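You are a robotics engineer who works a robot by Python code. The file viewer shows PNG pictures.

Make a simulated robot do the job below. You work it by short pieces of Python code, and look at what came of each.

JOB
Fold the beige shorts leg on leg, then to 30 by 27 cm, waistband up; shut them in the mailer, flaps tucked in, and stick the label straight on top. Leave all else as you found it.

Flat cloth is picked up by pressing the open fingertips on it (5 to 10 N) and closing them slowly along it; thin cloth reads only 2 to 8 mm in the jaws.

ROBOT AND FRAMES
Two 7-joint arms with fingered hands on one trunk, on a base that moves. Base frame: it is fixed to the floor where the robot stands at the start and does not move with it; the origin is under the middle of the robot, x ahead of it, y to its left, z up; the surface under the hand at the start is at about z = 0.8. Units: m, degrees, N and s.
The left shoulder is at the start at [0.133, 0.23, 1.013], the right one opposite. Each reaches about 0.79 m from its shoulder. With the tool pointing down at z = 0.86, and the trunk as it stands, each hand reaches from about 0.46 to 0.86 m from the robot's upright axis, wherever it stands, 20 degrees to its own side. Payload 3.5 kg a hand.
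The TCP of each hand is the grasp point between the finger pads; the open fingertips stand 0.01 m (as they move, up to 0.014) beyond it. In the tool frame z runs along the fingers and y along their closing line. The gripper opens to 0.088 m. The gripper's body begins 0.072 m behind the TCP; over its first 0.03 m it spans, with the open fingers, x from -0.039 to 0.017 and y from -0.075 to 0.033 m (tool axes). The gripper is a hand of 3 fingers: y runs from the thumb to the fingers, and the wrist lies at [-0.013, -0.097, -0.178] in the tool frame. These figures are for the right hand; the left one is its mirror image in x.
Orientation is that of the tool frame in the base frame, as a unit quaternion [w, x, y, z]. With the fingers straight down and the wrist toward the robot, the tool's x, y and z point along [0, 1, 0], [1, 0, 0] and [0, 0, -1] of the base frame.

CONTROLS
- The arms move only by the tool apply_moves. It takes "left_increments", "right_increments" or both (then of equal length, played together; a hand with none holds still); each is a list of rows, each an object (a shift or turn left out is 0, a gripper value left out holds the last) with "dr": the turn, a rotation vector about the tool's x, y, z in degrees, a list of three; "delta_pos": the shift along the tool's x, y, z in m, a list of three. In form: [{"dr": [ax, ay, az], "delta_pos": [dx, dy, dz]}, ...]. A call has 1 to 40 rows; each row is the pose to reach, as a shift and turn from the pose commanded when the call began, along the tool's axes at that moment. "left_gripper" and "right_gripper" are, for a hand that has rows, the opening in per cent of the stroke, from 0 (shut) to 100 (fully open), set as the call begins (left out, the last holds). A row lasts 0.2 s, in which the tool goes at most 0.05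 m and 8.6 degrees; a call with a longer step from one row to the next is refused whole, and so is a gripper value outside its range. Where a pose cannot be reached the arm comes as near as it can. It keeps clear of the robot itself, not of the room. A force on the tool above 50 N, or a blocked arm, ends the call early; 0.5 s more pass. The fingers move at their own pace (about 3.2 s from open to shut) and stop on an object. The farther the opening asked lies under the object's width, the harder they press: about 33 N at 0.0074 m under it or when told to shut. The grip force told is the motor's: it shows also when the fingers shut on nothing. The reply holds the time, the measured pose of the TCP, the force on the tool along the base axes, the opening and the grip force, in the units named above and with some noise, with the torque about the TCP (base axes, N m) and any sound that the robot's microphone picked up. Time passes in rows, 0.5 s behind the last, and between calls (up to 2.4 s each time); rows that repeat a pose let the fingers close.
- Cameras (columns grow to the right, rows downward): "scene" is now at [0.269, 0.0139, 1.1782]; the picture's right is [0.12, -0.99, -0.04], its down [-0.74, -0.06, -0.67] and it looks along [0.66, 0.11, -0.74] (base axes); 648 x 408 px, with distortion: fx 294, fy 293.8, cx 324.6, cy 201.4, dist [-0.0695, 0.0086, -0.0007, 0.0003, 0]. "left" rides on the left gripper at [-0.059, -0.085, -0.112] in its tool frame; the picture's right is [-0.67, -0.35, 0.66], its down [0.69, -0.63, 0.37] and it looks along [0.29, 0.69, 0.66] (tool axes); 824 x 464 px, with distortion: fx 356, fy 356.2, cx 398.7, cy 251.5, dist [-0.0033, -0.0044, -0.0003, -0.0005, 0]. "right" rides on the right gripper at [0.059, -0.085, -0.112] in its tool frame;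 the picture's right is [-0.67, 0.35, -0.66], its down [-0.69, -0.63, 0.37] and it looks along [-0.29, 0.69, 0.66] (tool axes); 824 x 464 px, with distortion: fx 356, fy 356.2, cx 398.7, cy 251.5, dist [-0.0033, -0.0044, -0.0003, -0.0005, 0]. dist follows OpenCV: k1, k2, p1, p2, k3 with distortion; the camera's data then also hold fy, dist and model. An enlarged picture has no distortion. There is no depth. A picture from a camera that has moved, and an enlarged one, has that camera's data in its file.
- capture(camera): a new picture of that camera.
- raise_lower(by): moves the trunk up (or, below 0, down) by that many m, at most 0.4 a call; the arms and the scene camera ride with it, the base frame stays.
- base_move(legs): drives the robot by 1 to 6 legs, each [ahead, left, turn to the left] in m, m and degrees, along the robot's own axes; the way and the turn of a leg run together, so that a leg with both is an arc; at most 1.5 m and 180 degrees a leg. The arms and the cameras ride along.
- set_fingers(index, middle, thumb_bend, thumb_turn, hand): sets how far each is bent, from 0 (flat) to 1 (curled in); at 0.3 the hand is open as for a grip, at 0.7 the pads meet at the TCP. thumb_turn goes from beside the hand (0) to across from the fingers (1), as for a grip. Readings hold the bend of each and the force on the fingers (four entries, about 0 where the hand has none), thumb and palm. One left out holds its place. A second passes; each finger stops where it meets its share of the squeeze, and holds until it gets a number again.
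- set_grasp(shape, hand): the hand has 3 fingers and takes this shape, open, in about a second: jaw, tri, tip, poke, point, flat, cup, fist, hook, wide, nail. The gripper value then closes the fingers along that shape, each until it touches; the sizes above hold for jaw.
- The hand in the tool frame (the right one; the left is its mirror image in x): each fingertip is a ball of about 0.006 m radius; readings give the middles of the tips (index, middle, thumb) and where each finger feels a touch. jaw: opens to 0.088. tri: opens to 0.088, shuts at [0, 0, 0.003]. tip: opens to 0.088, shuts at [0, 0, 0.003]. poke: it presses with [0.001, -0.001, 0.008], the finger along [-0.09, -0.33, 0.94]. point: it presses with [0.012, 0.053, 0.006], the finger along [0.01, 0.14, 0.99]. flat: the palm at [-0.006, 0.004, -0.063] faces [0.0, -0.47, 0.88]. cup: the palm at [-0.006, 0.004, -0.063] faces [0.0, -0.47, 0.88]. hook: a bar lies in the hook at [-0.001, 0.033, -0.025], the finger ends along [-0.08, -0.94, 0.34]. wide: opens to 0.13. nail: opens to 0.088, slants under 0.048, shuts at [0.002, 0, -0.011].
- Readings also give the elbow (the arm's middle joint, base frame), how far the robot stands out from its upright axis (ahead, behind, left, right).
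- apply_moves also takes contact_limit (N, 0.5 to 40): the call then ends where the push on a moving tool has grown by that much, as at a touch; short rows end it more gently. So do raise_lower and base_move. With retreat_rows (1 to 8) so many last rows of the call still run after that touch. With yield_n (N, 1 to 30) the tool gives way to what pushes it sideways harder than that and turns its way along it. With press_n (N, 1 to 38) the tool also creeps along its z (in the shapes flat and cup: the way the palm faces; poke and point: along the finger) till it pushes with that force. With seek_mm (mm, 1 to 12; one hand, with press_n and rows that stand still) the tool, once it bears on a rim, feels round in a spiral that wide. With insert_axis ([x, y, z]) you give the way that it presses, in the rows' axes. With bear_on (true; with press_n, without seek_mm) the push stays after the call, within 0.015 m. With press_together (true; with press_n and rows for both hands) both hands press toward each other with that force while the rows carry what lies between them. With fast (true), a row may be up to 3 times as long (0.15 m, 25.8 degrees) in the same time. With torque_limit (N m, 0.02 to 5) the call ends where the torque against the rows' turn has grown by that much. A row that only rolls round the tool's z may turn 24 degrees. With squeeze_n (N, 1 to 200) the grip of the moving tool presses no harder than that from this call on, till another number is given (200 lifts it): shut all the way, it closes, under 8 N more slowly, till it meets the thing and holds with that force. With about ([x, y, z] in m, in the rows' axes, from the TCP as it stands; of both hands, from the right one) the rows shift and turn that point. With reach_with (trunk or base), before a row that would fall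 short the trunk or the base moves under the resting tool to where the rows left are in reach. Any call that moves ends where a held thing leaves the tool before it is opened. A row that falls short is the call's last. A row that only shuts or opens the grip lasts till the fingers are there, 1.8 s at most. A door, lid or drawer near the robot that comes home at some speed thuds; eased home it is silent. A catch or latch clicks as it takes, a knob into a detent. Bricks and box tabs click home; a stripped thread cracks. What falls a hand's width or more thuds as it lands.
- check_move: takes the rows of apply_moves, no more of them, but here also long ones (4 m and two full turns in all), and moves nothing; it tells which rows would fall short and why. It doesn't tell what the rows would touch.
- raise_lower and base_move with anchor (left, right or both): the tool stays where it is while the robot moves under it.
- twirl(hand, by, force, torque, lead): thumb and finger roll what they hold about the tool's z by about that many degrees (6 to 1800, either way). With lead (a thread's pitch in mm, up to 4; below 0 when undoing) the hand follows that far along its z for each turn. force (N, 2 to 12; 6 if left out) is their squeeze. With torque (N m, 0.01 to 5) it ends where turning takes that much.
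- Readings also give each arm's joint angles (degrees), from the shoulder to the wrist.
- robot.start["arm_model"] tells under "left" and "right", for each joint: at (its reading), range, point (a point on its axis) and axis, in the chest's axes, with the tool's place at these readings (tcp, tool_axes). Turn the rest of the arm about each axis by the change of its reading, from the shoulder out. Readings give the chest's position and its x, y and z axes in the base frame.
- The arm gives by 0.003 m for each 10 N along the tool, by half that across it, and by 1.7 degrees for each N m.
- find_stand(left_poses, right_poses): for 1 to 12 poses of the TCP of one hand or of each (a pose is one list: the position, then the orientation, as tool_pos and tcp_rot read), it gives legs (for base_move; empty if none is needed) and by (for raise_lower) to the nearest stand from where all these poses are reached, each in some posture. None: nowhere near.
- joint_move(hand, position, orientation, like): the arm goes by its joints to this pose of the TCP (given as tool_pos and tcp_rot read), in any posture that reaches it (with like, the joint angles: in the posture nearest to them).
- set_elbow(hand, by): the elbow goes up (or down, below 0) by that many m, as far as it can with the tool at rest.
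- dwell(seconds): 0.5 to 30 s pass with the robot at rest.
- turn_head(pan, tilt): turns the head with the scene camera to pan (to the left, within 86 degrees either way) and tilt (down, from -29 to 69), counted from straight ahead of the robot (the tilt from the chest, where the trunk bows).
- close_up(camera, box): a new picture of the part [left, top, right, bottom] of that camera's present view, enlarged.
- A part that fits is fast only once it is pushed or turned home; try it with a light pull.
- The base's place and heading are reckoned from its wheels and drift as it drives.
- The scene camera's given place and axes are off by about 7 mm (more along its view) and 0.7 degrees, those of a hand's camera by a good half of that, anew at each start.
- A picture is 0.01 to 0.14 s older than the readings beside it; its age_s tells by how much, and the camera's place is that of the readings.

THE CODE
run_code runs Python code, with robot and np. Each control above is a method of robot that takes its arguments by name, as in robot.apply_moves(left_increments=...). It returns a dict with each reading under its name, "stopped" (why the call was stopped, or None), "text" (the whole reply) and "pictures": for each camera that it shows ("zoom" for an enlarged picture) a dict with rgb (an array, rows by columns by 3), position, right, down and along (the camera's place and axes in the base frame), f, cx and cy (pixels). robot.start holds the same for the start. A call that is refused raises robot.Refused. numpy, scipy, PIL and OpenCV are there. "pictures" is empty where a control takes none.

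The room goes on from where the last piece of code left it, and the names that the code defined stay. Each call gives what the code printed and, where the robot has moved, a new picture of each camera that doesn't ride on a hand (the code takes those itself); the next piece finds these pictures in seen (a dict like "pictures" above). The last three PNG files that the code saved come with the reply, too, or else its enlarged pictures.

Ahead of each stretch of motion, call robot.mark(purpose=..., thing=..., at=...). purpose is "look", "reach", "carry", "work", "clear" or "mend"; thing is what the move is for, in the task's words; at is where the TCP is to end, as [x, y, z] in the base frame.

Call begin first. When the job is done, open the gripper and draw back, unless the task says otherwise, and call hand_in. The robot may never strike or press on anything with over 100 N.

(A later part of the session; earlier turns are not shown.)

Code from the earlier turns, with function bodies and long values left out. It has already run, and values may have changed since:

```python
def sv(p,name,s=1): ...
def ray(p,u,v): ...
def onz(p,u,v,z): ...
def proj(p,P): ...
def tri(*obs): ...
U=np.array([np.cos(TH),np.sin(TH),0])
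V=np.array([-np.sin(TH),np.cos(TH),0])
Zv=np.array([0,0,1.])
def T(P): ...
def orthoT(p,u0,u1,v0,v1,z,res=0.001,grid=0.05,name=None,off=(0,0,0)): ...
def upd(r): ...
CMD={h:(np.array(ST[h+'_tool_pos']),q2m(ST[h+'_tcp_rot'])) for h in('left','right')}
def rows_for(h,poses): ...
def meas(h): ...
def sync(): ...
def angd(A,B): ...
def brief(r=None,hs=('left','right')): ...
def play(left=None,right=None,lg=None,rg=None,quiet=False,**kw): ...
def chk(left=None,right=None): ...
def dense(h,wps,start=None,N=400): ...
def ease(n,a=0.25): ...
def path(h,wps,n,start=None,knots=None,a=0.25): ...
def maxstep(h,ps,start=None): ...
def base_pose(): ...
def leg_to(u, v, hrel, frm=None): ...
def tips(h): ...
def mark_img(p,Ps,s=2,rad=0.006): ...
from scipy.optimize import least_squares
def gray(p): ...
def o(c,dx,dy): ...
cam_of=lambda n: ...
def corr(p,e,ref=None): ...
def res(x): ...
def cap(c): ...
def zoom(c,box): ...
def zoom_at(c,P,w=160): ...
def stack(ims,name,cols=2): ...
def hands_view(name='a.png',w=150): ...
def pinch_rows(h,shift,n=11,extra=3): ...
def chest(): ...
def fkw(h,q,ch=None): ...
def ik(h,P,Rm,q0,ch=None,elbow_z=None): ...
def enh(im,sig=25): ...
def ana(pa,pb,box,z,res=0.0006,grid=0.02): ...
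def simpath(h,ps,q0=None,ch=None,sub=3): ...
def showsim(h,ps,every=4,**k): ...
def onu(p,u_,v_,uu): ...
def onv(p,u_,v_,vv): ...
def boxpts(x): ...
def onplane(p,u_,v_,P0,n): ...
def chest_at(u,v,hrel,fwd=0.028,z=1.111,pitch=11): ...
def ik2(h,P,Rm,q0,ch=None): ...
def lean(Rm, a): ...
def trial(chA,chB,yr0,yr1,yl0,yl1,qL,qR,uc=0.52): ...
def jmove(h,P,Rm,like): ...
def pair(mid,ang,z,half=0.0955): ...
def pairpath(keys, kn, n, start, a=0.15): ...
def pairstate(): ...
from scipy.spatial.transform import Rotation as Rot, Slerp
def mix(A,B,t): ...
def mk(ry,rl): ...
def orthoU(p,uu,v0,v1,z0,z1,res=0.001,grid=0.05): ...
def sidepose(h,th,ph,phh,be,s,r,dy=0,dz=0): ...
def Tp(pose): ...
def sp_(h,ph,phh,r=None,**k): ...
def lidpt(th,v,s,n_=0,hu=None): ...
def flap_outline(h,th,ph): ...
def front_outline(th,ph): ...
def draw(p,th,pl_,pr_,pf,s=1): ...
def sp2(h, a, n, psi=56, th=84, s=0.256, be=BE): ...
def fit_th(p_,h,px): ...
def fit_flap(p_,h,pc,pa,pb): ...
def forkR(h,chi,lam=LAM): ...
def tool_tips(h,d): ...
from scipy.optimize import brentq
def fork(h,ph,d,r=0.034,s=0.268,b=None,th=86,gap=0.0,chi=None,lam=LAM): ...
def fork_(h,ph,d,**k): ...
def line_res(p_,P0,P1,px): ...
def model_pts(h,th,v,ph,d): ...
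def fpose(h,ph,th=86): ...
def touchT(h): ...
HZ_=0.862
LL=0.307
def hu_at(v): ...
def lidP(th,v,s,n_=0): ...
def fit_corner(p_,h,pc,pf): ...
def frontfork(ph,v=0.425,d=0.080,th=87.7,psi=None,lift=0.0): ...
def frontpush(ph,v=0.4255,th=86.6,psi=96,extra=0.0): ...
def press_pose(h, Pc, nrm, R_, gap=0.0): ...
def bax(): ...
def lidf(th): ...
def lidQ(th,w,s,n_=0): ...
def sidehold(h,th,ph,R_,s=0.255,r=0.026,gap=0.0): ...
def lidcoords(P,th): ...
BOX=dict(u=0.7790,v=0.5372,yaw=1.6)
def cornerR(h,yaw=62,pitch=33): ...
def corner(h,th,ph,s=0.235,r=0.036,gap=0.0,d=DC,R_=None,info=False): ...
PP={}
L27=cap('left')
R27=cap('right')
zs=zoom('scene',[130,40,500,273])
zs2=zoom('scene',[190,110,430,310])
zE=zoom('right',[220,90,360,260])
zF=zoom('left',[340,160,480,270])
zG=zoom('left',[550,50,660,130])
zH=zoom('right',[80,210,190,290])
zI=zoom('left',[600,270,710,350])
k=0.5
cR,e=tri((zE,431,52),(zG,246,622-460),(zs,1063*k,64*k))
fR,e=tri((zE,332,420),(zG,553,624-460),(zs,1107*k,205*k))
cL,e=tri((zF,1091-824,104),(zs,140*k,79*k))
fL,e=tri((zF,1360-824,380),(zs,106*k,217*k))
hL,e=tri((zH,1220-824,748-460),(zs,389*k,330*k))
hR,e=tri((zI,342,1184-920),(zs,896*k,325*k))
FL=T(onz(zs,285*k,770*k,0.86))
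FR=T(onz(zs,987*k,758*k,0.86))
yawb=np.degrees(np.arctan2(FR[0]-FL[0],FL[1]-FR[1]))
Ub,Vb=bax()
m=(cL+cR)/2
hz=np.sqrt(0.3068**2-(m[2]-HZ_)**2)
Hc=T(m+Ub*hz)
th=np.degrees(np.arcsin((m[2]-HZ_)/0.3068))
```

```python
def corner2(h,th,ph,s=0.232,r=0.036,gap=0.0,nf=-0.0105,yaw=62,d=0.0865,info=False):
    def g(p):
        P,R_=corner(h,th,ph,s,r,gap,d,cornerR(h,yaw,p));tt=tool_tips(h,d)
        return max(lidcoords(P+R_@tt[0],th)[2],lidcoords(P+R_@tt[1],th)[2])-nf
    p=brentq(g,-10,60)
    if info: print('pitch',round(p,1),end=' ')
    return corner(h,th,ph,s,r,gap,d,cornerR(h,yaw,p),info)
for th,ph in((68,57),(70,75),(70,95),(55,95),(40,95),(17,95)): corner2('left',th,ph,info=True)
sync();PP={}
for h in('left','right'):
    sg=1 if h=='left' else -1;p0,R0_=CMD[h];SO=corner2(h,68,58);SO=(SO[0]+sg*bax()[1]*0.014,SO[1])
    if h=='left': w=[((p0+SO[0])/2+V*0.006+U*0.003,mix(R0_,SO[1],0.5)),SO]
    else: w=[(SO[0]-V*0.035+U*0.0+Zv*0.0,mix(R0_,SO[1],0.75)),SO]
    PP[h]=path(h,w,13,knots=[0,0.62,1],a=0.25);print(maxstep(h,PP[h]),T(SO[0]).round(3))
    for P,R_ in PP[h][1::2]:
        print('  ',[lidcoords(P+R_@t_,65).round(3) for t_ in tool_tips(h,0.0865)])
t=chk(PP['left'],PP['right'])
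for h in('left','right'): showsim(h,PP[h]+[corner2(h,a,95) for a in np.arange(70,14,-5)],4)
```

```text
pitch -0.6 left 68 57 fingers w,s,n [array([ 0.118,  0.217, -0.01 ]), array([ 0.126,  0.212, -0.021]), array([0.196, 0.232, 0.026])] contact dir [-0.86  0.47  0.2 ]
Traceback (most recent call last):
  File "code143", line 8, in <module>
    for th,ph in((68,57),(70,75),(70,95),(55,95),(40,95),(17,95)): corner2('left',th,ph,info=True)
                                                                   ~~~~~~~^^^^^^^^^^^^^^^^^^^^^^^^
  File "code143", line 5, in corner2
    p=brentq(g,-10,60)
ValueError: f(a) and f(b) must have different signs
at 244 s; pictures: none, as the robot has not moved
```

```python
def corner2(h,th,ph,s=0.232,r=0.036,gap=0.0,nf=-0.0105,d=0.0865,info=False):
    sg=1 if h=='left' else -1
    def RR_(x):
        a=np.radians(th);return cornerR(h,66+sg*(-BOX['yaw'])-x*np.sin(a),22+x*np.cos(a))
    def g(x):
        P,R_=corner(h,th,ph,s,r,gap,d,RR_(x));tt=tool_tips(h,d)
        return max(lidcoords(P+R_@tt[0],th)[2],lidcoords(P+R_@tt[1],th)[2])-nf
    x=brentq(g,-30,40)
    if info: print('x',round(x,1),end=' ')
    return corner(h,th,ph,s,r,gap,d,RR_(x),info)
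for th,ph in((68,57),(70,75),(70,95),(55,95),(40,95),(17,95)): corner2('left',th,ph,info=True)
sync();PP={}
for h in('left','right'):
    sg=1 if h=='left' else -1;p0,R0_=CMD[h];SO=corner2(h,68,58);SO=(SO[0]+sg*bax()[1]*0.014,SO[1])
    if h=='left': w=[((p0+SO[0])/2+V*0.006+U*0.003,mix(R0_,SO[1],0.5)),SO]
    else: w=[(SO[0]-V*0.035+U*0.0+Zv*0.0,mix(R0_,SO[1],0.75)),SO]
    PP[h]=path(h,w,13,knots=[0,0.62,1],a=0.25);print(maxstep(h,PP[h]),T(SO[0]).round(3))
    for P,R_ in PP[h][1::2]:
        print('  ',[lidcoords(P+R_@t_,65).round(3) for t_ in tool_tips(h,0.0865)])
t=chk(PP['left'],PP['right'])
for h in('left','right'): showsim(h,PP[h]+[corner2(h,a,95) for a in np.arange(70,14,-5)],4)
```

```text
x -1.4 left 68 57 fingers w,s,n [array([ 0.12 ,  0.252, -0.011]), array([ 0.125,  0.247, -0.022]), array([0.196, 0.232, 0.026])] contact dir [-0.79  0.46  0.4 ]
x 4.7 left 70 75 fingers w,s,n [array([ 0.115,  0.254, -0.011]), array([ 0.121,  0.249, -0.022]), array([0.186, 0.232, 0.033])] contact dir [-0.67  0.64  0.37]
x 8.0 left 70 95 fingers w,s,n [array([ 0.105,  0.254, -0.011]), array([ 0.112,  0.249, -0.022]), array([0.174, 0.232, 0.037])] contact dir [-0.45  0.82  0.35]
x 4.2 left 55 95 fingers w,s,n [array([ 0.102,  0.244, -0.01 ]), array([ 0.108,  0.236, -0.02 ]), array([0.174, 0.232, 0.037])] contact dir [-0.4   0.86  0.33]
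x 2.9 left 40 95 fingers w,s,n [array([ 0.101,  0.233, -0.011]), array([ 0.107,  0.222, -0.018]), array([0.174, 0.232, 0.037])] contact dir [-0.38  0.87  0.32]
x 5.5 left 17 95 fingers w,s,n [array([ 0.103,  0.217, -0.011]), array([ 0.109,  0.204, -0.013]), array([0.174, 0.232, 0.037])] contact dir [-0.41  0.85  0.34]
(np.float64(0.006), np.float64(3.71)) [0.675 0.705 1.086]
   [array([0.166, 0.274, 0.002]), array([ 0.172,  0.268, -0.009]), array([0.219, 0.227, 0.052])]
   [array([ 0.163,  0.27 , -0.003]), array([ 0.169,  0.264, -0.014]), array([0.22 , 0.228, 0.046])]
   [array([ 0.159,  0.266, -0.008]), array([ 0.165,  0.26 , -0.019]), array([0.221, 0.229, 0.039])]
   [array([ 0.154,  0.262, -0.014]), array([ 0.16 ,  0.256, -0.025]), array([0.221, 0.23 , 0.032])]
   [array([ 0.144,  0.256, -0.019]), array([ 0.15 ,  0.25 , -0.031]), array([0.217, 0.232, 0.022])]
   [array([ 0.135,  0.252, -0.023]), array([ 0.14 ,  0.246, -0.034]), array([0.211, 0.235, 0.015])]
(np.float64(0.0092), np.float64(5.6)) [0.66  0.359 1.086]
   [array([-0.206,  0.24 , -0.021]), array([-0.216,  0.231, -0.025]), array([-0.237,  0.231,  0.059])]
   [array([-0.196,  0.245, -0.031]), array([-0.205,  0.237, -0.037]), array([-0.241,  0.233,  0.042])]
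   [array([-0.184,  0.249, -0.036]), array([-0.192,  0.241, -0.044]), array([-0.241,  0.235,  0.028])]
   [array([-0.171,  0.251, -0.032]), array([-0.178,  0.244, -0.042]), array([-0.239,  0.235,  0.019])]
   [array([-0.153,  0.251, -0.028]), array([-0.159,  0.244, -0.039]), array([-0.226,  0.235,  0.016])]
   [array([-0.136,  0.251, -0.024]), array([-0.142,  0.245, -0.036]), array([-0.212,  0.235,  0.014])]
every row is in reach
l 3 [ 26.  30.  28. 114. 120. -97.  -4.] elbow [0.377 0.895 0.93 ] wrist [0.572 0.904 1.141] err 0.000
l 7 [  32.   38.   21.  109.  121. -101.    1.] elbow [0.404 0.915 0.964] wrist [0.598 0.891 1.174] err 0.000
l 11 [  41.   45.   11.  104.  123. -107.    7.] elbow [0.438 0.926 1.01 ] wrist [0.63  0.858 1.213] err 0.000
l 15 [  33.   40.   11.  118.  111. -101.   14.] elbow [0.412 0.918 0.973] wrist [0.58  0.825 1.187] err 0.000
l 19 [  19.   35.   13.  128.  110. -100.    8.] elbow [0.346 0.916 0.926] wrist [0.533 0.828 1.126] err 0.000
l 23 [  6.  23.  14. 129. 105. -98.  -8.] elbow [0.268 0.88  0.884] wrist [0.502 0.835 1.045] err 0.000
l 24 [  3.  20.  15. 127. 105. -98. -14.] elbow [0.252 0.867 0.877] wrist [0.498 0.837 1.022] err 0.000
r 3 [ 48.  64. -26. 108. 107. -49.  17.] elbow [0.31  0.028 1.085] wrist [0.546 0.166 1.173] err 0.000
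r 7 [ 58.  58. -28.  98. 121. -67.  -3.] elbow [0.354 0.052 1.095] wrist [0.589 0.176 1.203] err 0.000
r 11 [ 63.  54. -31.  96. 122. -72.  -7.] elbow [0.379 0.071 1.101] wrist [0.604 0.21  1.215] err 0.000
r 15 [ 58.  55. -33. 111. 105. -60.   5.] elbow [0.362 0.062 1.083] wrist [0.556 0.247 1.187] err 0.000
r 19 [ 45.  57. -33. 121.  99. -55.   2.] elbow [0.318 0.047 1.047] wrist [0.508 0.248 1.126] err 0.000
r 23 [ 31.  54. -33. 123.  91. -47.  -9.] elbow [0.269 0.05  0.999] wrist [0.477 0.244 1.045] err 0.000
r 24 [ 28.  53. -34. 122.  91. -45. -14.] elbow [0.258 0.054 0.987] wrist [0.473 0.242 1.022] err 0.000
at 244 s; pictures: scene
```

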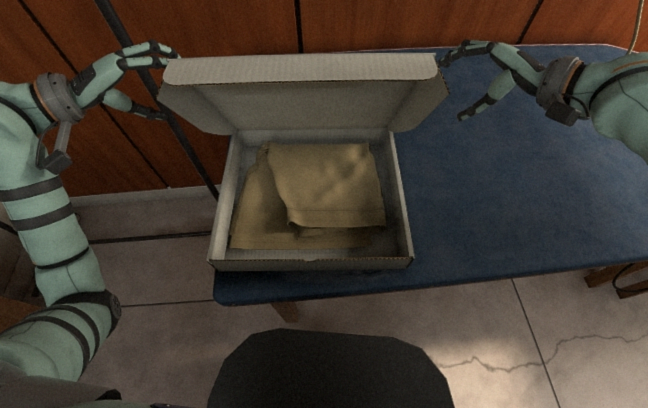

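```python
robot.mark(purpose='mend',thing="mailer's lid and side flaps",at=[float(x) for x in PP['left'][-1][0]])
r=play(PP['left'],PP['right'])
L28=cap('left');R28=cap('right');S28=cap('scene');stack([L28,R28],'a.png',1)
zs=zoom('scene',[130,0,500,233]);sv(zs,'b.png',2)
```

```text
left T [0.6755 0.705  1.086 ] F [-0.1  2.9  1.7] open 0.0737 grip 0.1 ff [0.0, 0.0, 0.0, 0.0, 0.1, 0.0] q [41.3, 46.5, 9.4, 104.6, 123.1, -106.7, 8.6]
right T [0.6602 0.3593 1.0857] F [ 1.1  0.3 -0.7] open 0.0725 grip 0.1 ff [0.0, 0.0, 0.0, 0.0, 0.0, 0.0] q [63.7, 54.3, -31.6, 97.4, 122.0, -71.8, -6.1]
t 246.8 base [0.0055, 0.5549, 6.9] chest [0.0146, 0.5533, 1.1637] [-0.24, 0.215]
at 247 s; pictures: scene, a.png, b.png
```

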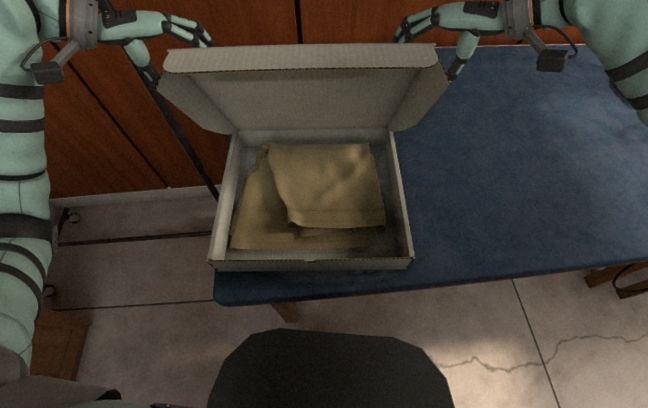

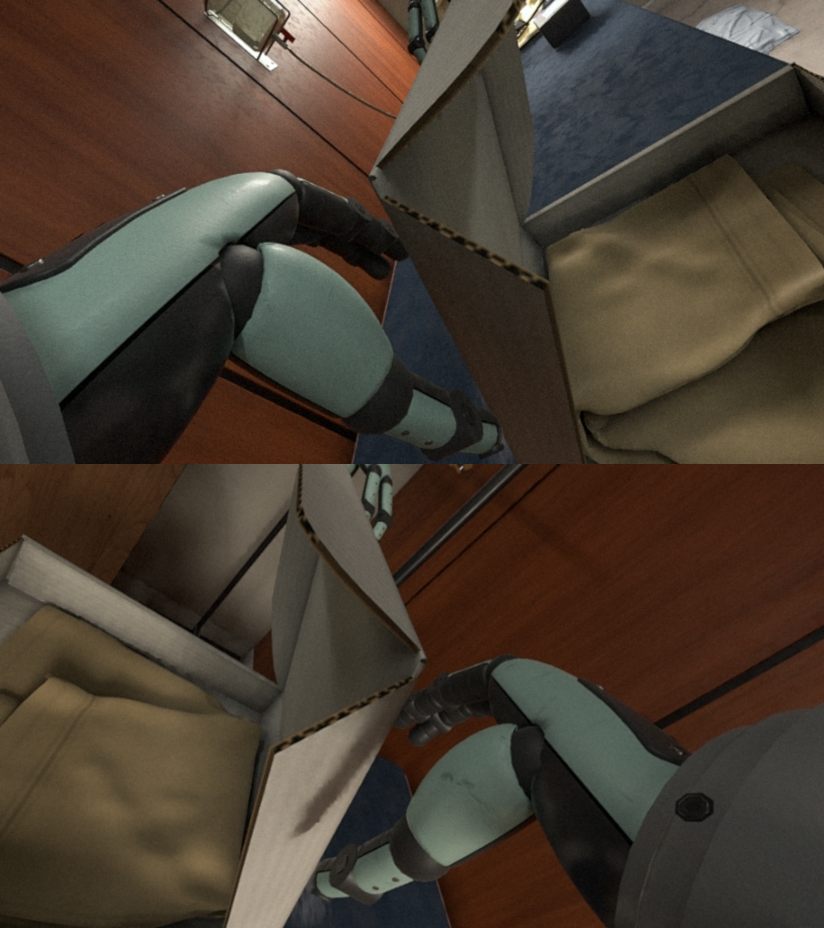

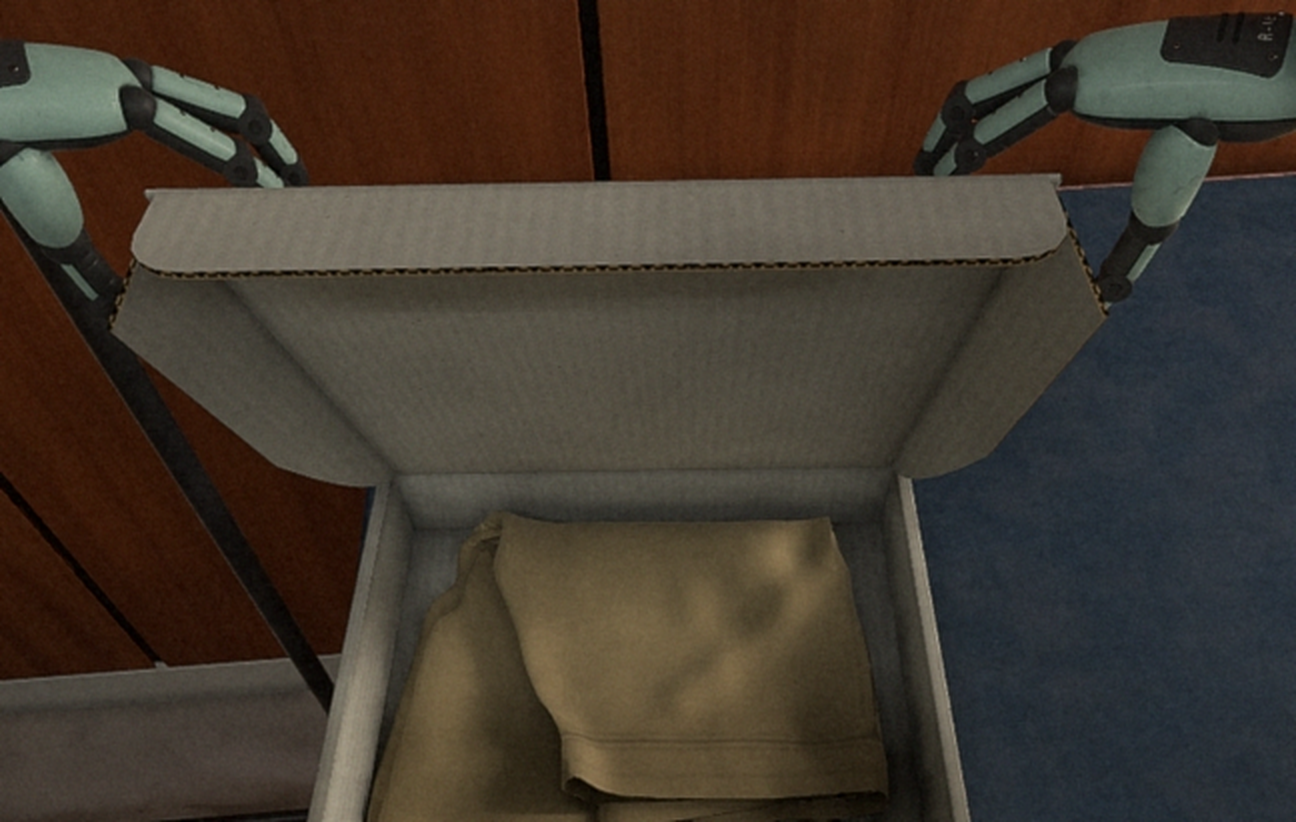

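```python
cR,e=tri((R28,423,660-464),(zs,1057*k,177*k));cL,e2_=tri((L28,373,176),(zs,147*k,192*k));print(T(cR).round(4),T(cL).round(4),e,e2_)
fR,e=tri((R28,272,750-464),(zs,1107*k,314*k));fL,e2_=tri((L28,546,284),(zs,113*k,331*k))
for c in (cL,cR):
    d=c-lidQ(0,0,0);print('w',d@bax()[1],'s',np.hypot(d@bax()[0],d[2]),'th',np.degrees(np.arctan2(d[2],-d@bax()[0])))
th=64
for nm,P in(('fL',fL),('fR',fR),('idxL',tips('left')[0]),('thL',tips('left')[2]),('idxR',tips('right')[0]),('thR',tips('right')[2])): print(nm,lidcoords(P,th).round(4))
```

```text
[0.6259 0.3643 1.1388] [0.6398 0.7022 1.141 ] [0.0008, 0.0008] [0.0006, 0.0006]
w 0.16908101116572052 s 0.30830814301976556 th 64.8333098198613
w -0.1691067629215956 s 0.30615441640706326 th 64.68363631989665
fL [0.1951 0.283  0.037 ]
fR [-0.1954  0.284   0.0386]
idxL [ 0.1343  0.2483 -0.0282]
thL [0.2099 0.2347 0.0097]
idxR [-0.1332  0.2499 -0.0275]
thR [-0.2082  0.2345  0.0101]
at 247 s; pictures: none, as the robot has not moved
```

```python
sync();PP={}
seq=[(64.7,58,0.001),(64.8,62,0),(65.3,68,0),(66.2,75,0),(67.1,82,0),(67.7,89,0),(67.8,95,0),(67.8,98,0)]
for h in('left','right'):
    a=path(h,[corner2(h,64.7,58,r=0.038,gap=0.005,nf=-0.0125)],3,a=0.3)
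    PP[h]=a+[corner2(h,th,ph,r=0.038,gap=g,nf=-0.0125) for th,ph,g in seq];print(maxstep(h,PP[h]))
t=chk(PP['left'],PP['right'])
if 'every' in t:
    robot.mark(purpose='work',thing="mailer's side flaps",at=[float(x) for x in PP['left'][-1][0]])
    r=play(PP['left'],PP['right'])
    L28=cap('left');R28=cap('right');S28=cap('scene');stack([L28,R28],'a.png',1)
    zs=zoom('scene',[130,0,500,233]);sv(zs,'b.png',2)
```

```text
(np.float64(0.0072), np.float64(2.31))
(np.float64(0.0067), np.float64(2.31))
every row is in reach
left T [0.6672 0.6736 1.0839] F [-2.2  5.6  1.4] open 0.0734 grip 0.0 ff [0.1, 0.0, 0.0, 0.0, 3.8, 1.5] q [36.7, 40.0, 10.7, 116.9, 105.9, -98.7, 17.6]
right T [0.6558 0.3904 1.0842] F [-0.7 -3.3 -0.7] open 0.0751 grip 0.0 ff [0.0, 0.0, 0.1, 0.1, 3.9, 0.1] q [60.8, 54.5, -33.0, 108.8, 100.2, -59.0, 11.3]
t 249.6 base [0.0055, 0.5549, 6.9] chest [0.0144, 0.5533, 1.1636] [-0.24, 0.215]
at 250 s; pictures: scene, a.png, b.png
```

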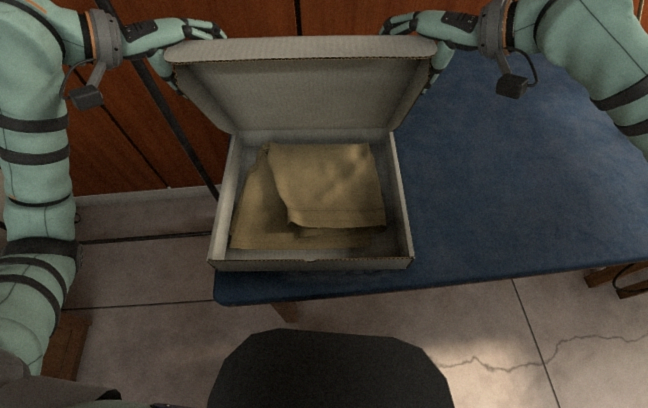

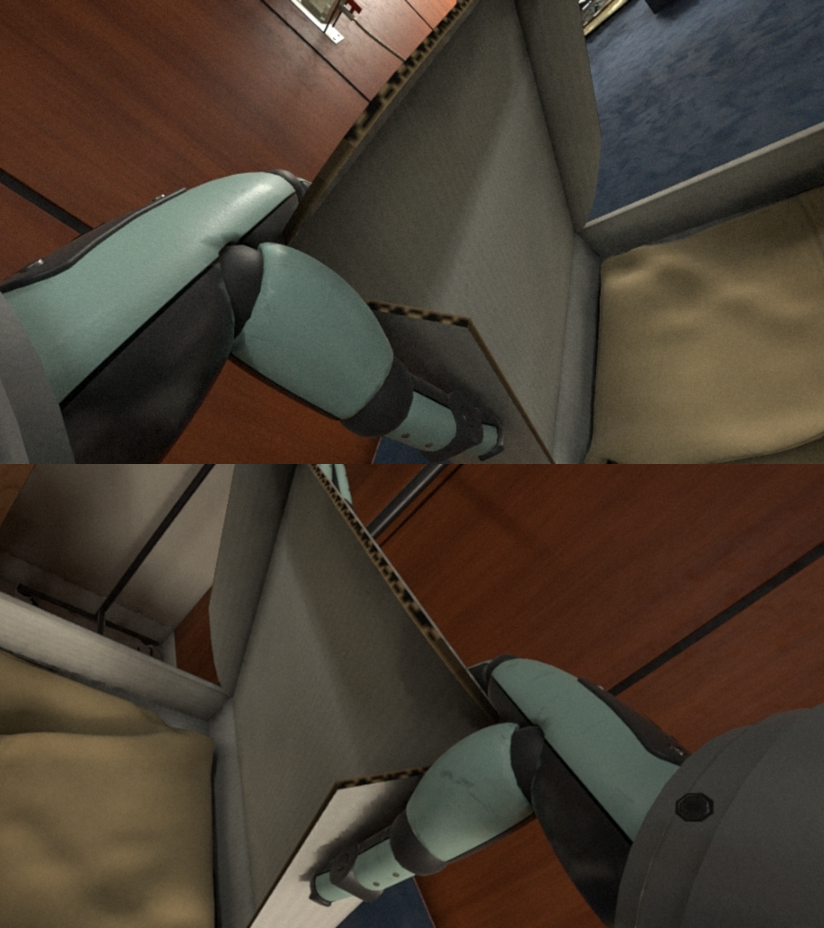

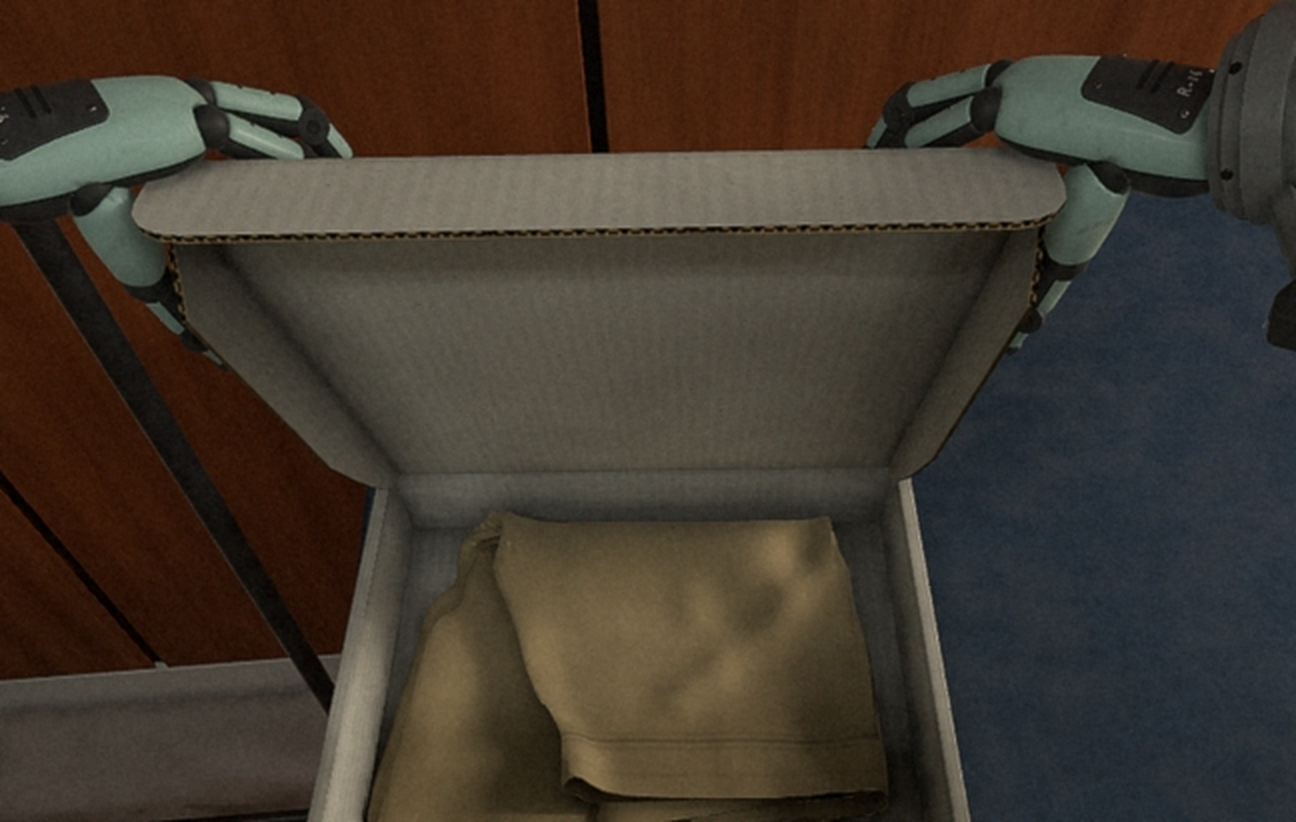

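```python
print([l for l in r['text'].split('\n') if 'touch' in l or 'fingertips' in l])
fR,e=tri((R28,336,786-464),(zs,1033*k,308*k));fL,e2_=tri((L28,468,322),(zs,186*k,320*k));print(e,e2_)
X=onplane(zs,600*k,152*k,lidQ(0,0,0),bax()[1]);d=X-lidQ(0,0,0)
o,rr=ray(zs,600*k,152*k);tt_=brentq(lambda t:np.hypot((o+rr*t-lidQ(0,0,0))@bax()[0],(o+rr*t)[2]-HZ_)-0.3085,0.2,0.55);d=o+rr*tt_-lidQ(0,0,0);th=np.degrees(np.arctan2(d[2],-d@bax()[0]));print('th',th)
for nm,P in(('fL',fL),('fR',fR),('idxL',tips('left')[0]),('thL',tips('left')[2]),('idxR',tips('right')[0]),('thR',tips('right')[2])): print(nm,lidcoords(P,th).round(4))
zH=zoom('right',[170,190,280,270]);zI=zoom('left',[530,190,640,270]);zJ=zoom('scene',[210,110,260,150]);zK=zoom('scene',[370,108,420,148])
stack([zH,zI,zJ,zK],'a.png',2)
```

```text
['left_fingertips: [[-0.0044, 0.0421, 0.0039], [0.0097, 0.0428, 0.0033], [0.0002, -0.0439, 0.0022]]', 'left_touch: [-, -, [-0.0023, -0.0397, 0.0034]]', 'right_fingertips: [[0.0051, 0.0427, 0.0028], [-0.0093, 0.0432, 0.0038], [-0.0002, -0.0436, 0.0029]]', 'right_touch: [-, -, [0.0017, -0.0398, 0.0042]]']
[0.0005, 0.0005] [0.0002, 0.0002]
th 67.00275656697079
fL [0.166  0.2817 0.0486]
fR [-0.1664  0.2818  0.0502]
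idxL [ 0.1065  0.2511 -0.0151]
thL [0.1736 0.2329 0.0357]
idxR [-0.1061  0.2524 -0.0157]
thR [-0.1732  0.2326  0.0351]
at 250 s; pictures: a.png
```

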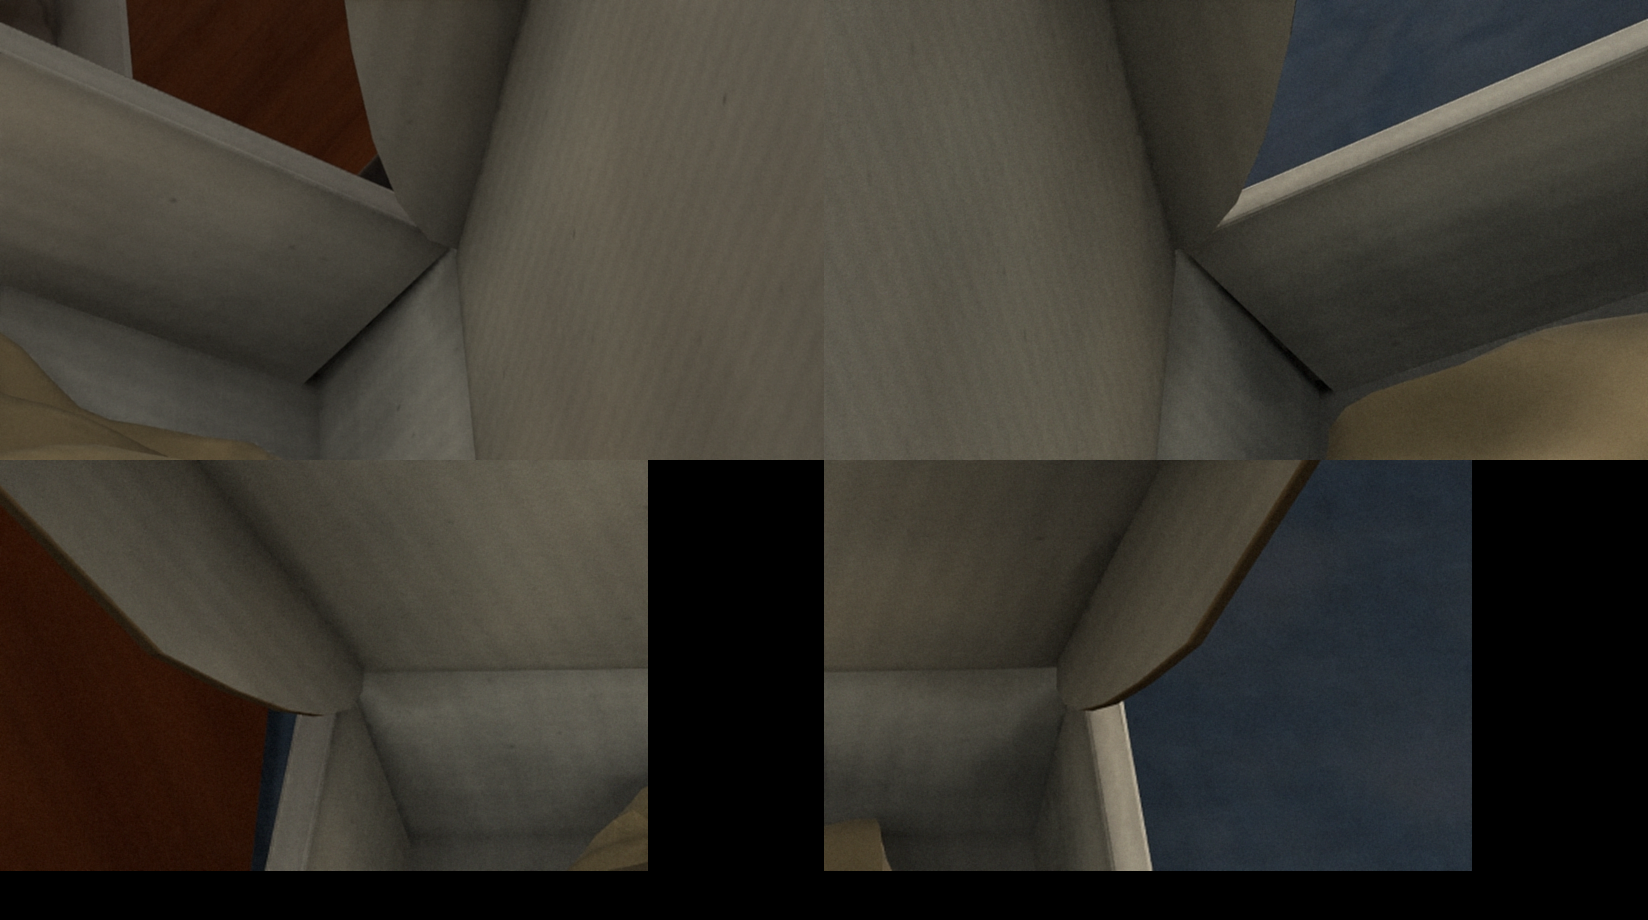

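```python
def corner3(h,th,ph=98,dp=7.0,r=0.038):
    P,R_=corner2(h,th,ph,r=r,nf=-0.0125)
    R2=R_@Rot.from_rotvec([np.radians(-dp),0,0]).as_matrix()
    tb=np.array([0,-0.0865/2,0.003])
    return P+R_@tb-R2@tb,R2
a=corner2('left',55,98,r=0.038,nf=-0.0125);b=corner3('left',55)
print([lidcoords(x[0]+x[1]@np.array([0,-0.035,-0.05]),55).round(4) for x in (a,b)],[lidcoords(x[0]+x[1]@np.array([0,0.043,0.003]),55).round(4) for x in (a,b)])
x=np.clip(ease(9,0.25),0,1)
PP={h:[corner3(h,67.8+(45-67.8)*t,dp=7*min(1,t*2.5)) for t in x] for h in('left','right')}
print(maxstep('left',PP['left']),maxstep('right',PP['right']));t=chk(PP['left'],PP['right'])
```

```text
[array([0.1859, 0.2786, 0.0162]), array([0.1912, 0.2784, 0.0201])] [array([ 0.1054,  0.2411, -0.0155]), array([ 0.1099,  0.2501, -0.0186])]
(np.float64(0.0135), np.float64(2.75)) (np.float64(0.0135), np.float64(2.75))
every row is in reach
at 250 s; pictures: scene
```

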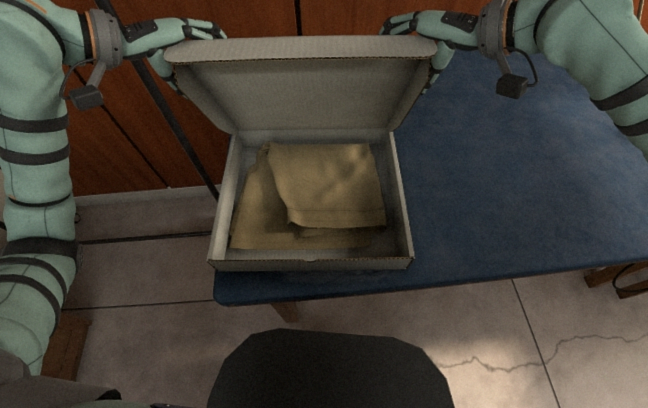

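```python
robot.mark(purpose='work',thing="mailer's lid and side flaps",at=[float(x) for x in PP['left'][-1][0]])
r=play(PP['left'],PP['right'],contact_limit=12)
L29=cap('left');R29=cap('right');S29=cap('scene');stack([L29,R29],'a.png',1)
zs=zoom('scene',[130,60,500,293]);sv(zs,'b.png',2)
print([l for l in r['text'].split('\n') if 'touch' in l or 'fingertips' in l])
```

```text
left T [0.5951 0.6776 1.025 ] F [-0.6  3.7  2.8] open 0.0713 grip 0.0 ff [0.0, 0.0, 0.1, 0.1, 2.9, 0.1] q [17.4, 29.3, 18.6, 128.9, 109.3, -95.1, 3.3]
right T [0.5835 0.3918 1.0252] F [ 1.1 -1.2  1.1] open 0.0731 grip 0.1 ff [0.0, 0.1, 0.0, 0.0, 2.9, 0.0] q [39.5, 56.4, -26.8, 122.6, 97.5, -46.8, -2.5]
t 254.2 base [0.0055, 0.5548, 6.9] chest [0.0137, 0.5528, 1.1637] [-0.24, 0.215]
['left_fingertips: [[-0.0044, 0.0421, 0.0039], [0.0097, 0.0428, 0.0033], [-0.0008, -0.0432, 0.0022]]', 'left_touch: [-, -, [-0.0015, -0.0388, 0.004]]', 'right_fingertips: [[0.0051, 0.0427, 0.0028], [-0.0093, 0.0432, 0.0038], [0.0002, -0.0425, 0.0023]]', 'right_touch: [-, -, [0.0017, -0.038, 0.0048]]']
at 254 s; pictures: scene, a.png, b.png
```

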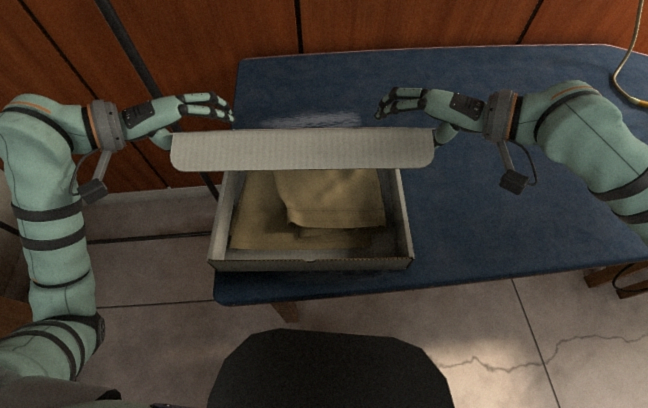

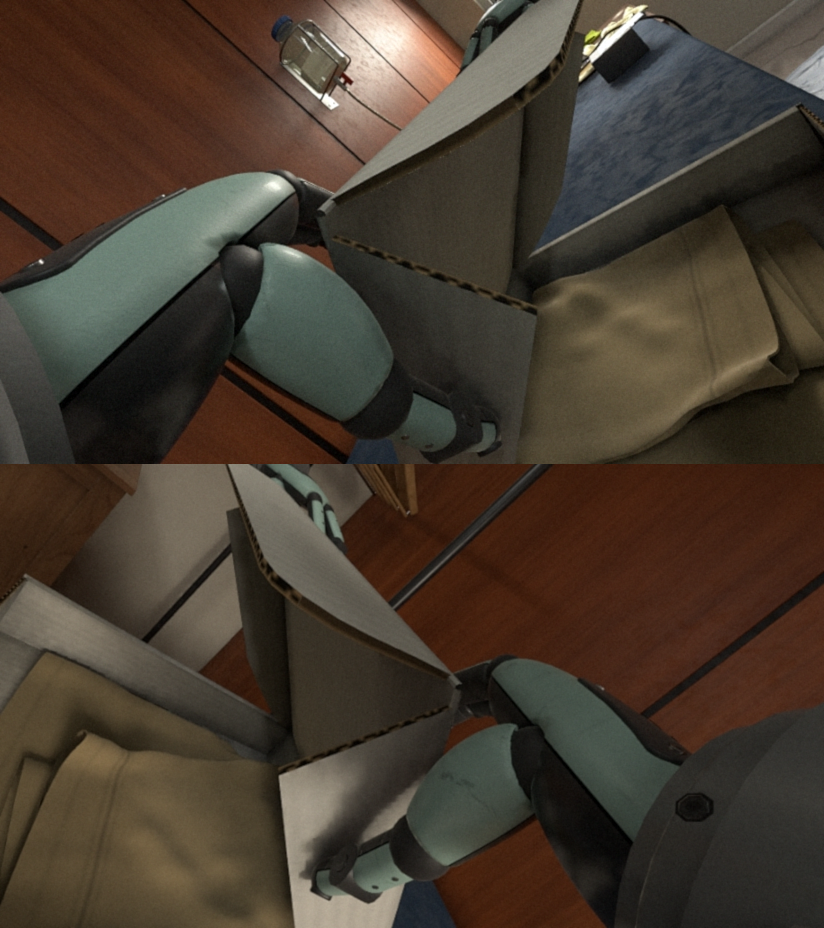

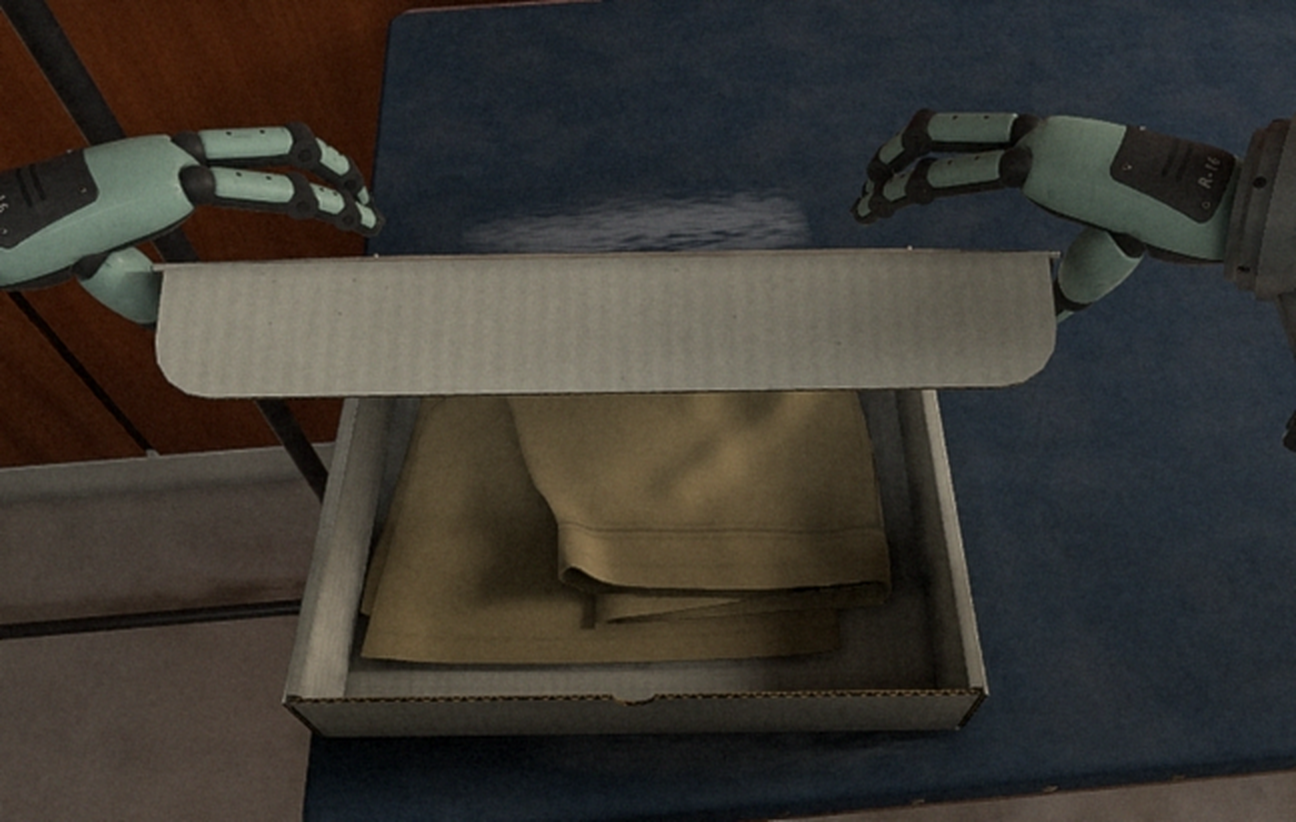

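```python
B0=dict(BOX);B1=dict(u=0.803,v=0.527,yaw=0.0)
PP={'left':[],'right':[]}
n_=19;x=np.clip(ease(n_,0.2),0,1)
sm=lambda t:(lambda s:s*s*(3-2*s))(np.clip(t,0,1))
for t in x:
    w=sm((t-0.4)/0.6);BOX={k_:B0[k_]+(B1[k_]-B0[k_])*w for k_ in B0}
    th=45+(16-45)*min(1,t/0.8) if t<0.7 else np.interp(t,[0.7,0.85,1],[19.6,16.8,16])
    for h in PP: PP[h].append(corner3(h,th,ph=98+3*min(1,3*t)))
print(maxstep('left',PP['left']),maxstep('right',PP['right']));t=chk(PP['left'],PP['right'])
showsim('left',PP['left'],6);showsim('right',PP['right'],6);
if 'every' in t:
    robot.mark(purpose='work',thing="mailer's lid and side flaps",at=[float(x) for x in PP['left'][-1][0]])
    r=play(PP['left'],PP['right'])
    L30=cap('left');R30=cap('right');S30=cap('scene');stack([L30,R30],'a.png',1)
    zs=zoom('scene',[170,90,470,290]);sv(zs,'b.png',2)
```

```text
(np.float64(0.0093), np.float64(0.51)) (np.float64(0.01), np.float64(0.68))
every row is in reach
l 5 [ 11.  24.  19. 130. 109. -95.  -4.] elbow [0.296 0.882 0.89 ] wrist [0.507 0.844 1.082] err 0.000
l 11 [  5.  16.  18. 126. 107. -94. -17.] elbow [0.256 0.848 0.871] wrist [0.5   0.845 1.023] err 0.000
l 17 [  6.  12.  18. 122. 105. -93. -22.] elbow [0.258 0.829 0.866] wrist [0.512 0.84  0.999] err 0.000
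l 18 [  6.  12.  18. 122. 105. -93. -23.] elbow [0.258 0.828 0.866] wrist [0.512 0.84  0.999] err 0.000
r 5 [ 33.  55. -28. 124.  95. -44.  -8.] elbow [0.276 0.047 1.009] wrist [0.482 0.234 1.081] err 0.000
r 11 [ 26.  50. -28. 118. 102. -42. -27.] elbow [0.253 0.061 0.977] wrist [0.484 0.225 1.023] err 0.000
r 17 [ 27.  46. -27. 109. 112. -46. -39.] elbow [0.263 0.077 0.963] wrist [0.512 0.215 0.999] err 0.000
r 18 [ 27.  46. -27. 109. 112. -46. -39.] elbow [0.263 0.077 0.963] wrist [0.512 0.215 0.999] err 0.000
left T [0.5827 0.6681 0.9191] F [-3.7  4.8  4.3] open 0.0737 grip 0.1 ff [2.9, 0.0, 0.0, 0.0, 3.3, 0.0] q [4.7, 14.5, 16.7, 122.4, 105.2, -90.0, -23.1]
right T [0.5837 0.3855 0.9175] F [0.8 1.2 0.2] open 0.0716 grip 0.1 ff [0.0, 0.0, 0.0, 0.1, 0.7, 0.1] q [26.8, 46.3, -27.3, 109.8, 112.4, -45.7, -39.3]
t 258.5 base [0.0055, 0.5548, 6.9] chest [0.0122, 0.5526, 1.1634] [-0.24, 0.215]
at 258 s; pictures: scene, a.png, b.png
```

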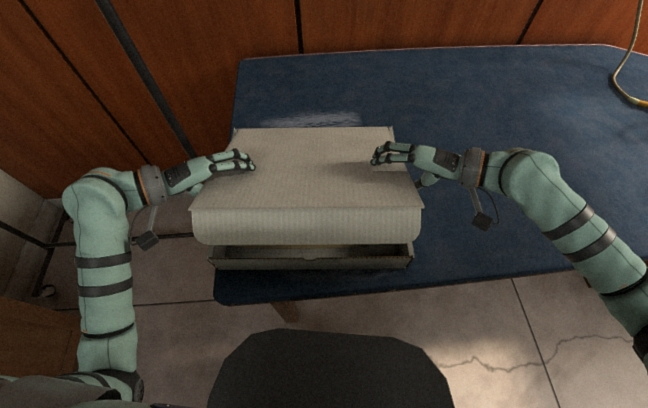

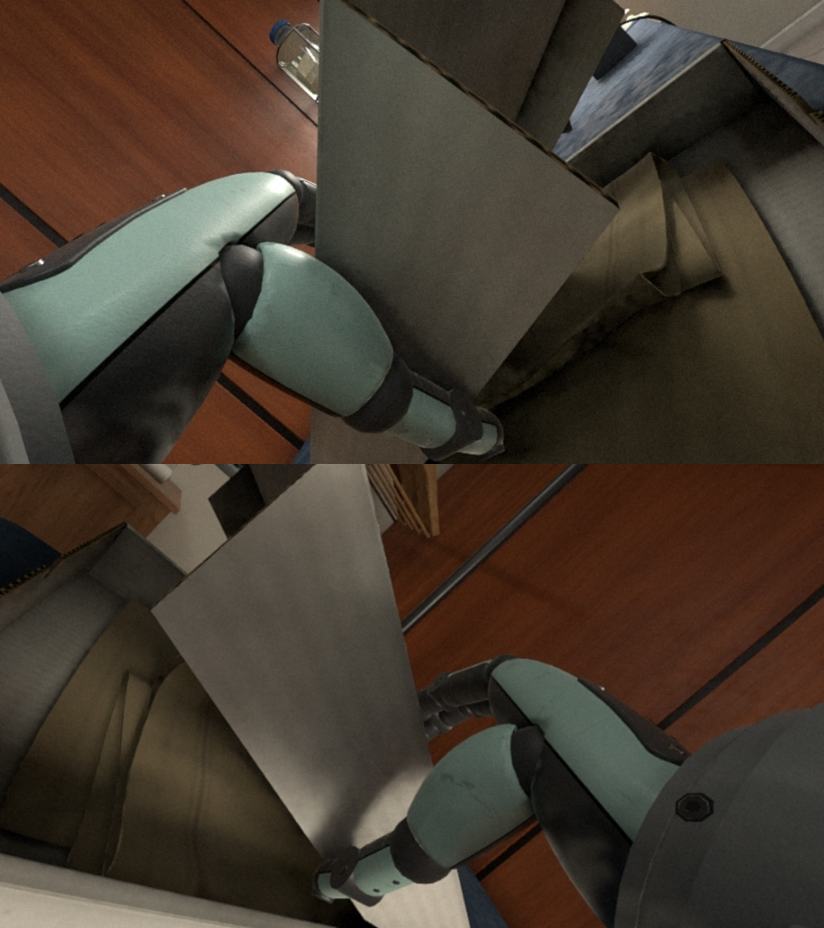

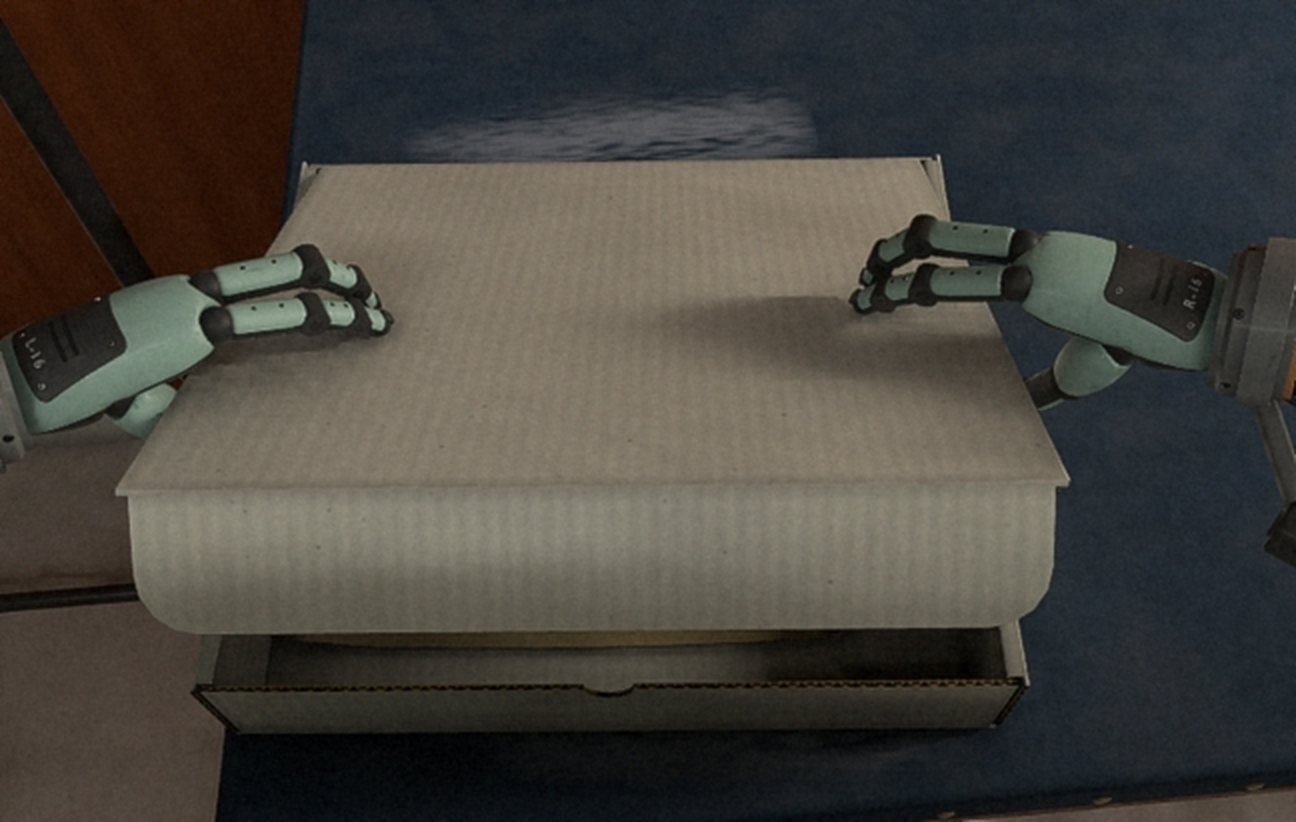

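```python
BOX=dict(B0);k=0.5
FL=T(onz(zs,192*k,690*k,0.86));FR=T(onz(zs,1029*k,682*k,0.86));BL=T(onz(zs,302*k,162*k,0.86));BR=T(onz(zs,941*k,155*k,0.86));print(FL.round(4),FR.round(4),BL.round(4),BR.round(4))
print('notch',T(onz(zs,608*k,686*k,0.86)).round(4),lidcoords(onz(zs,608*k,686*k,0.86),0).round(4))
def th_from(p_,px,rad=0.3075):
    o,rr=ray(p_,*px);tt_=brentq(lambda t:np.hypot((o+rr*t-lidQ(0,0,0))@bax()[0],(o+rr*t)[2]-HZ_)-rad,0.2,0.6);d=o+rr*tt_-lidQ(0,0,0);return np.degrees(np.arctan2(d[2],-d@bax()[0])),d@bax()[1]
print(th_from(zs,(116*k,492*k)),th_from(zs,(1069*k,483*k)))
th=th_from(zs,(1069*k,483*k))[0]
e1,n=lidf(th)
def phi_front(p_,px,th):
    e1,n=lidf(th)
    return least_squares(lambda x:proj(p_,lidQ(th,x[1],LL)+0.0505*(np.cos(np.radians(x[0]))*e1+np.sin(np.radians(x[0]))*n))[0]-np.array(px),[60,0]).x
print('front',phi_front(zs,(600*k,630*k),th))
for h in('left','right'): print(h,[lidcoords(x,th).round(4) for x in tips(h)])
print([l for l in r['text'].split('\n') if 'touch' in l])
```

```text
[0.4637 0.7228 0.86  ] [0.4462 0.3586 0.86  ] [0.7797 0.7084 0.86  ] [0.7612 0.3421 0.86  ]
notch [0.455  0.5413 0.86  ] [0.0006 0.3091 0.002 ]
(np.float64(24.129236217575226), np.float64(0.16878260723810418)) (np.float64(23.607638368124423), np.float64(-0.169768183618522))
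front [57.8633 -0.002 ]
left [array([ 0.0978,  0.1916, -0.0056]), array([ 0.106 ,  0.1801, -0.0096]), array([0.1611, 0.1964, 0.0557])]
right [array([-0.1151,  0.1825, -0.0069]), array([-0.12  ,  0.1699, -0.012 ]), array([-0.1803,  0.1831,  0.05  ])]
['left_touch: [[-0.0061, 0.0414, 0.0051], -, [-0.0013, -0.0377, -0.0039]]', 'right_touch: [-, -, [0.0019, -0.0399, 0.0058]]']
at 258 s; pictures: none, as the robot has not moved
```

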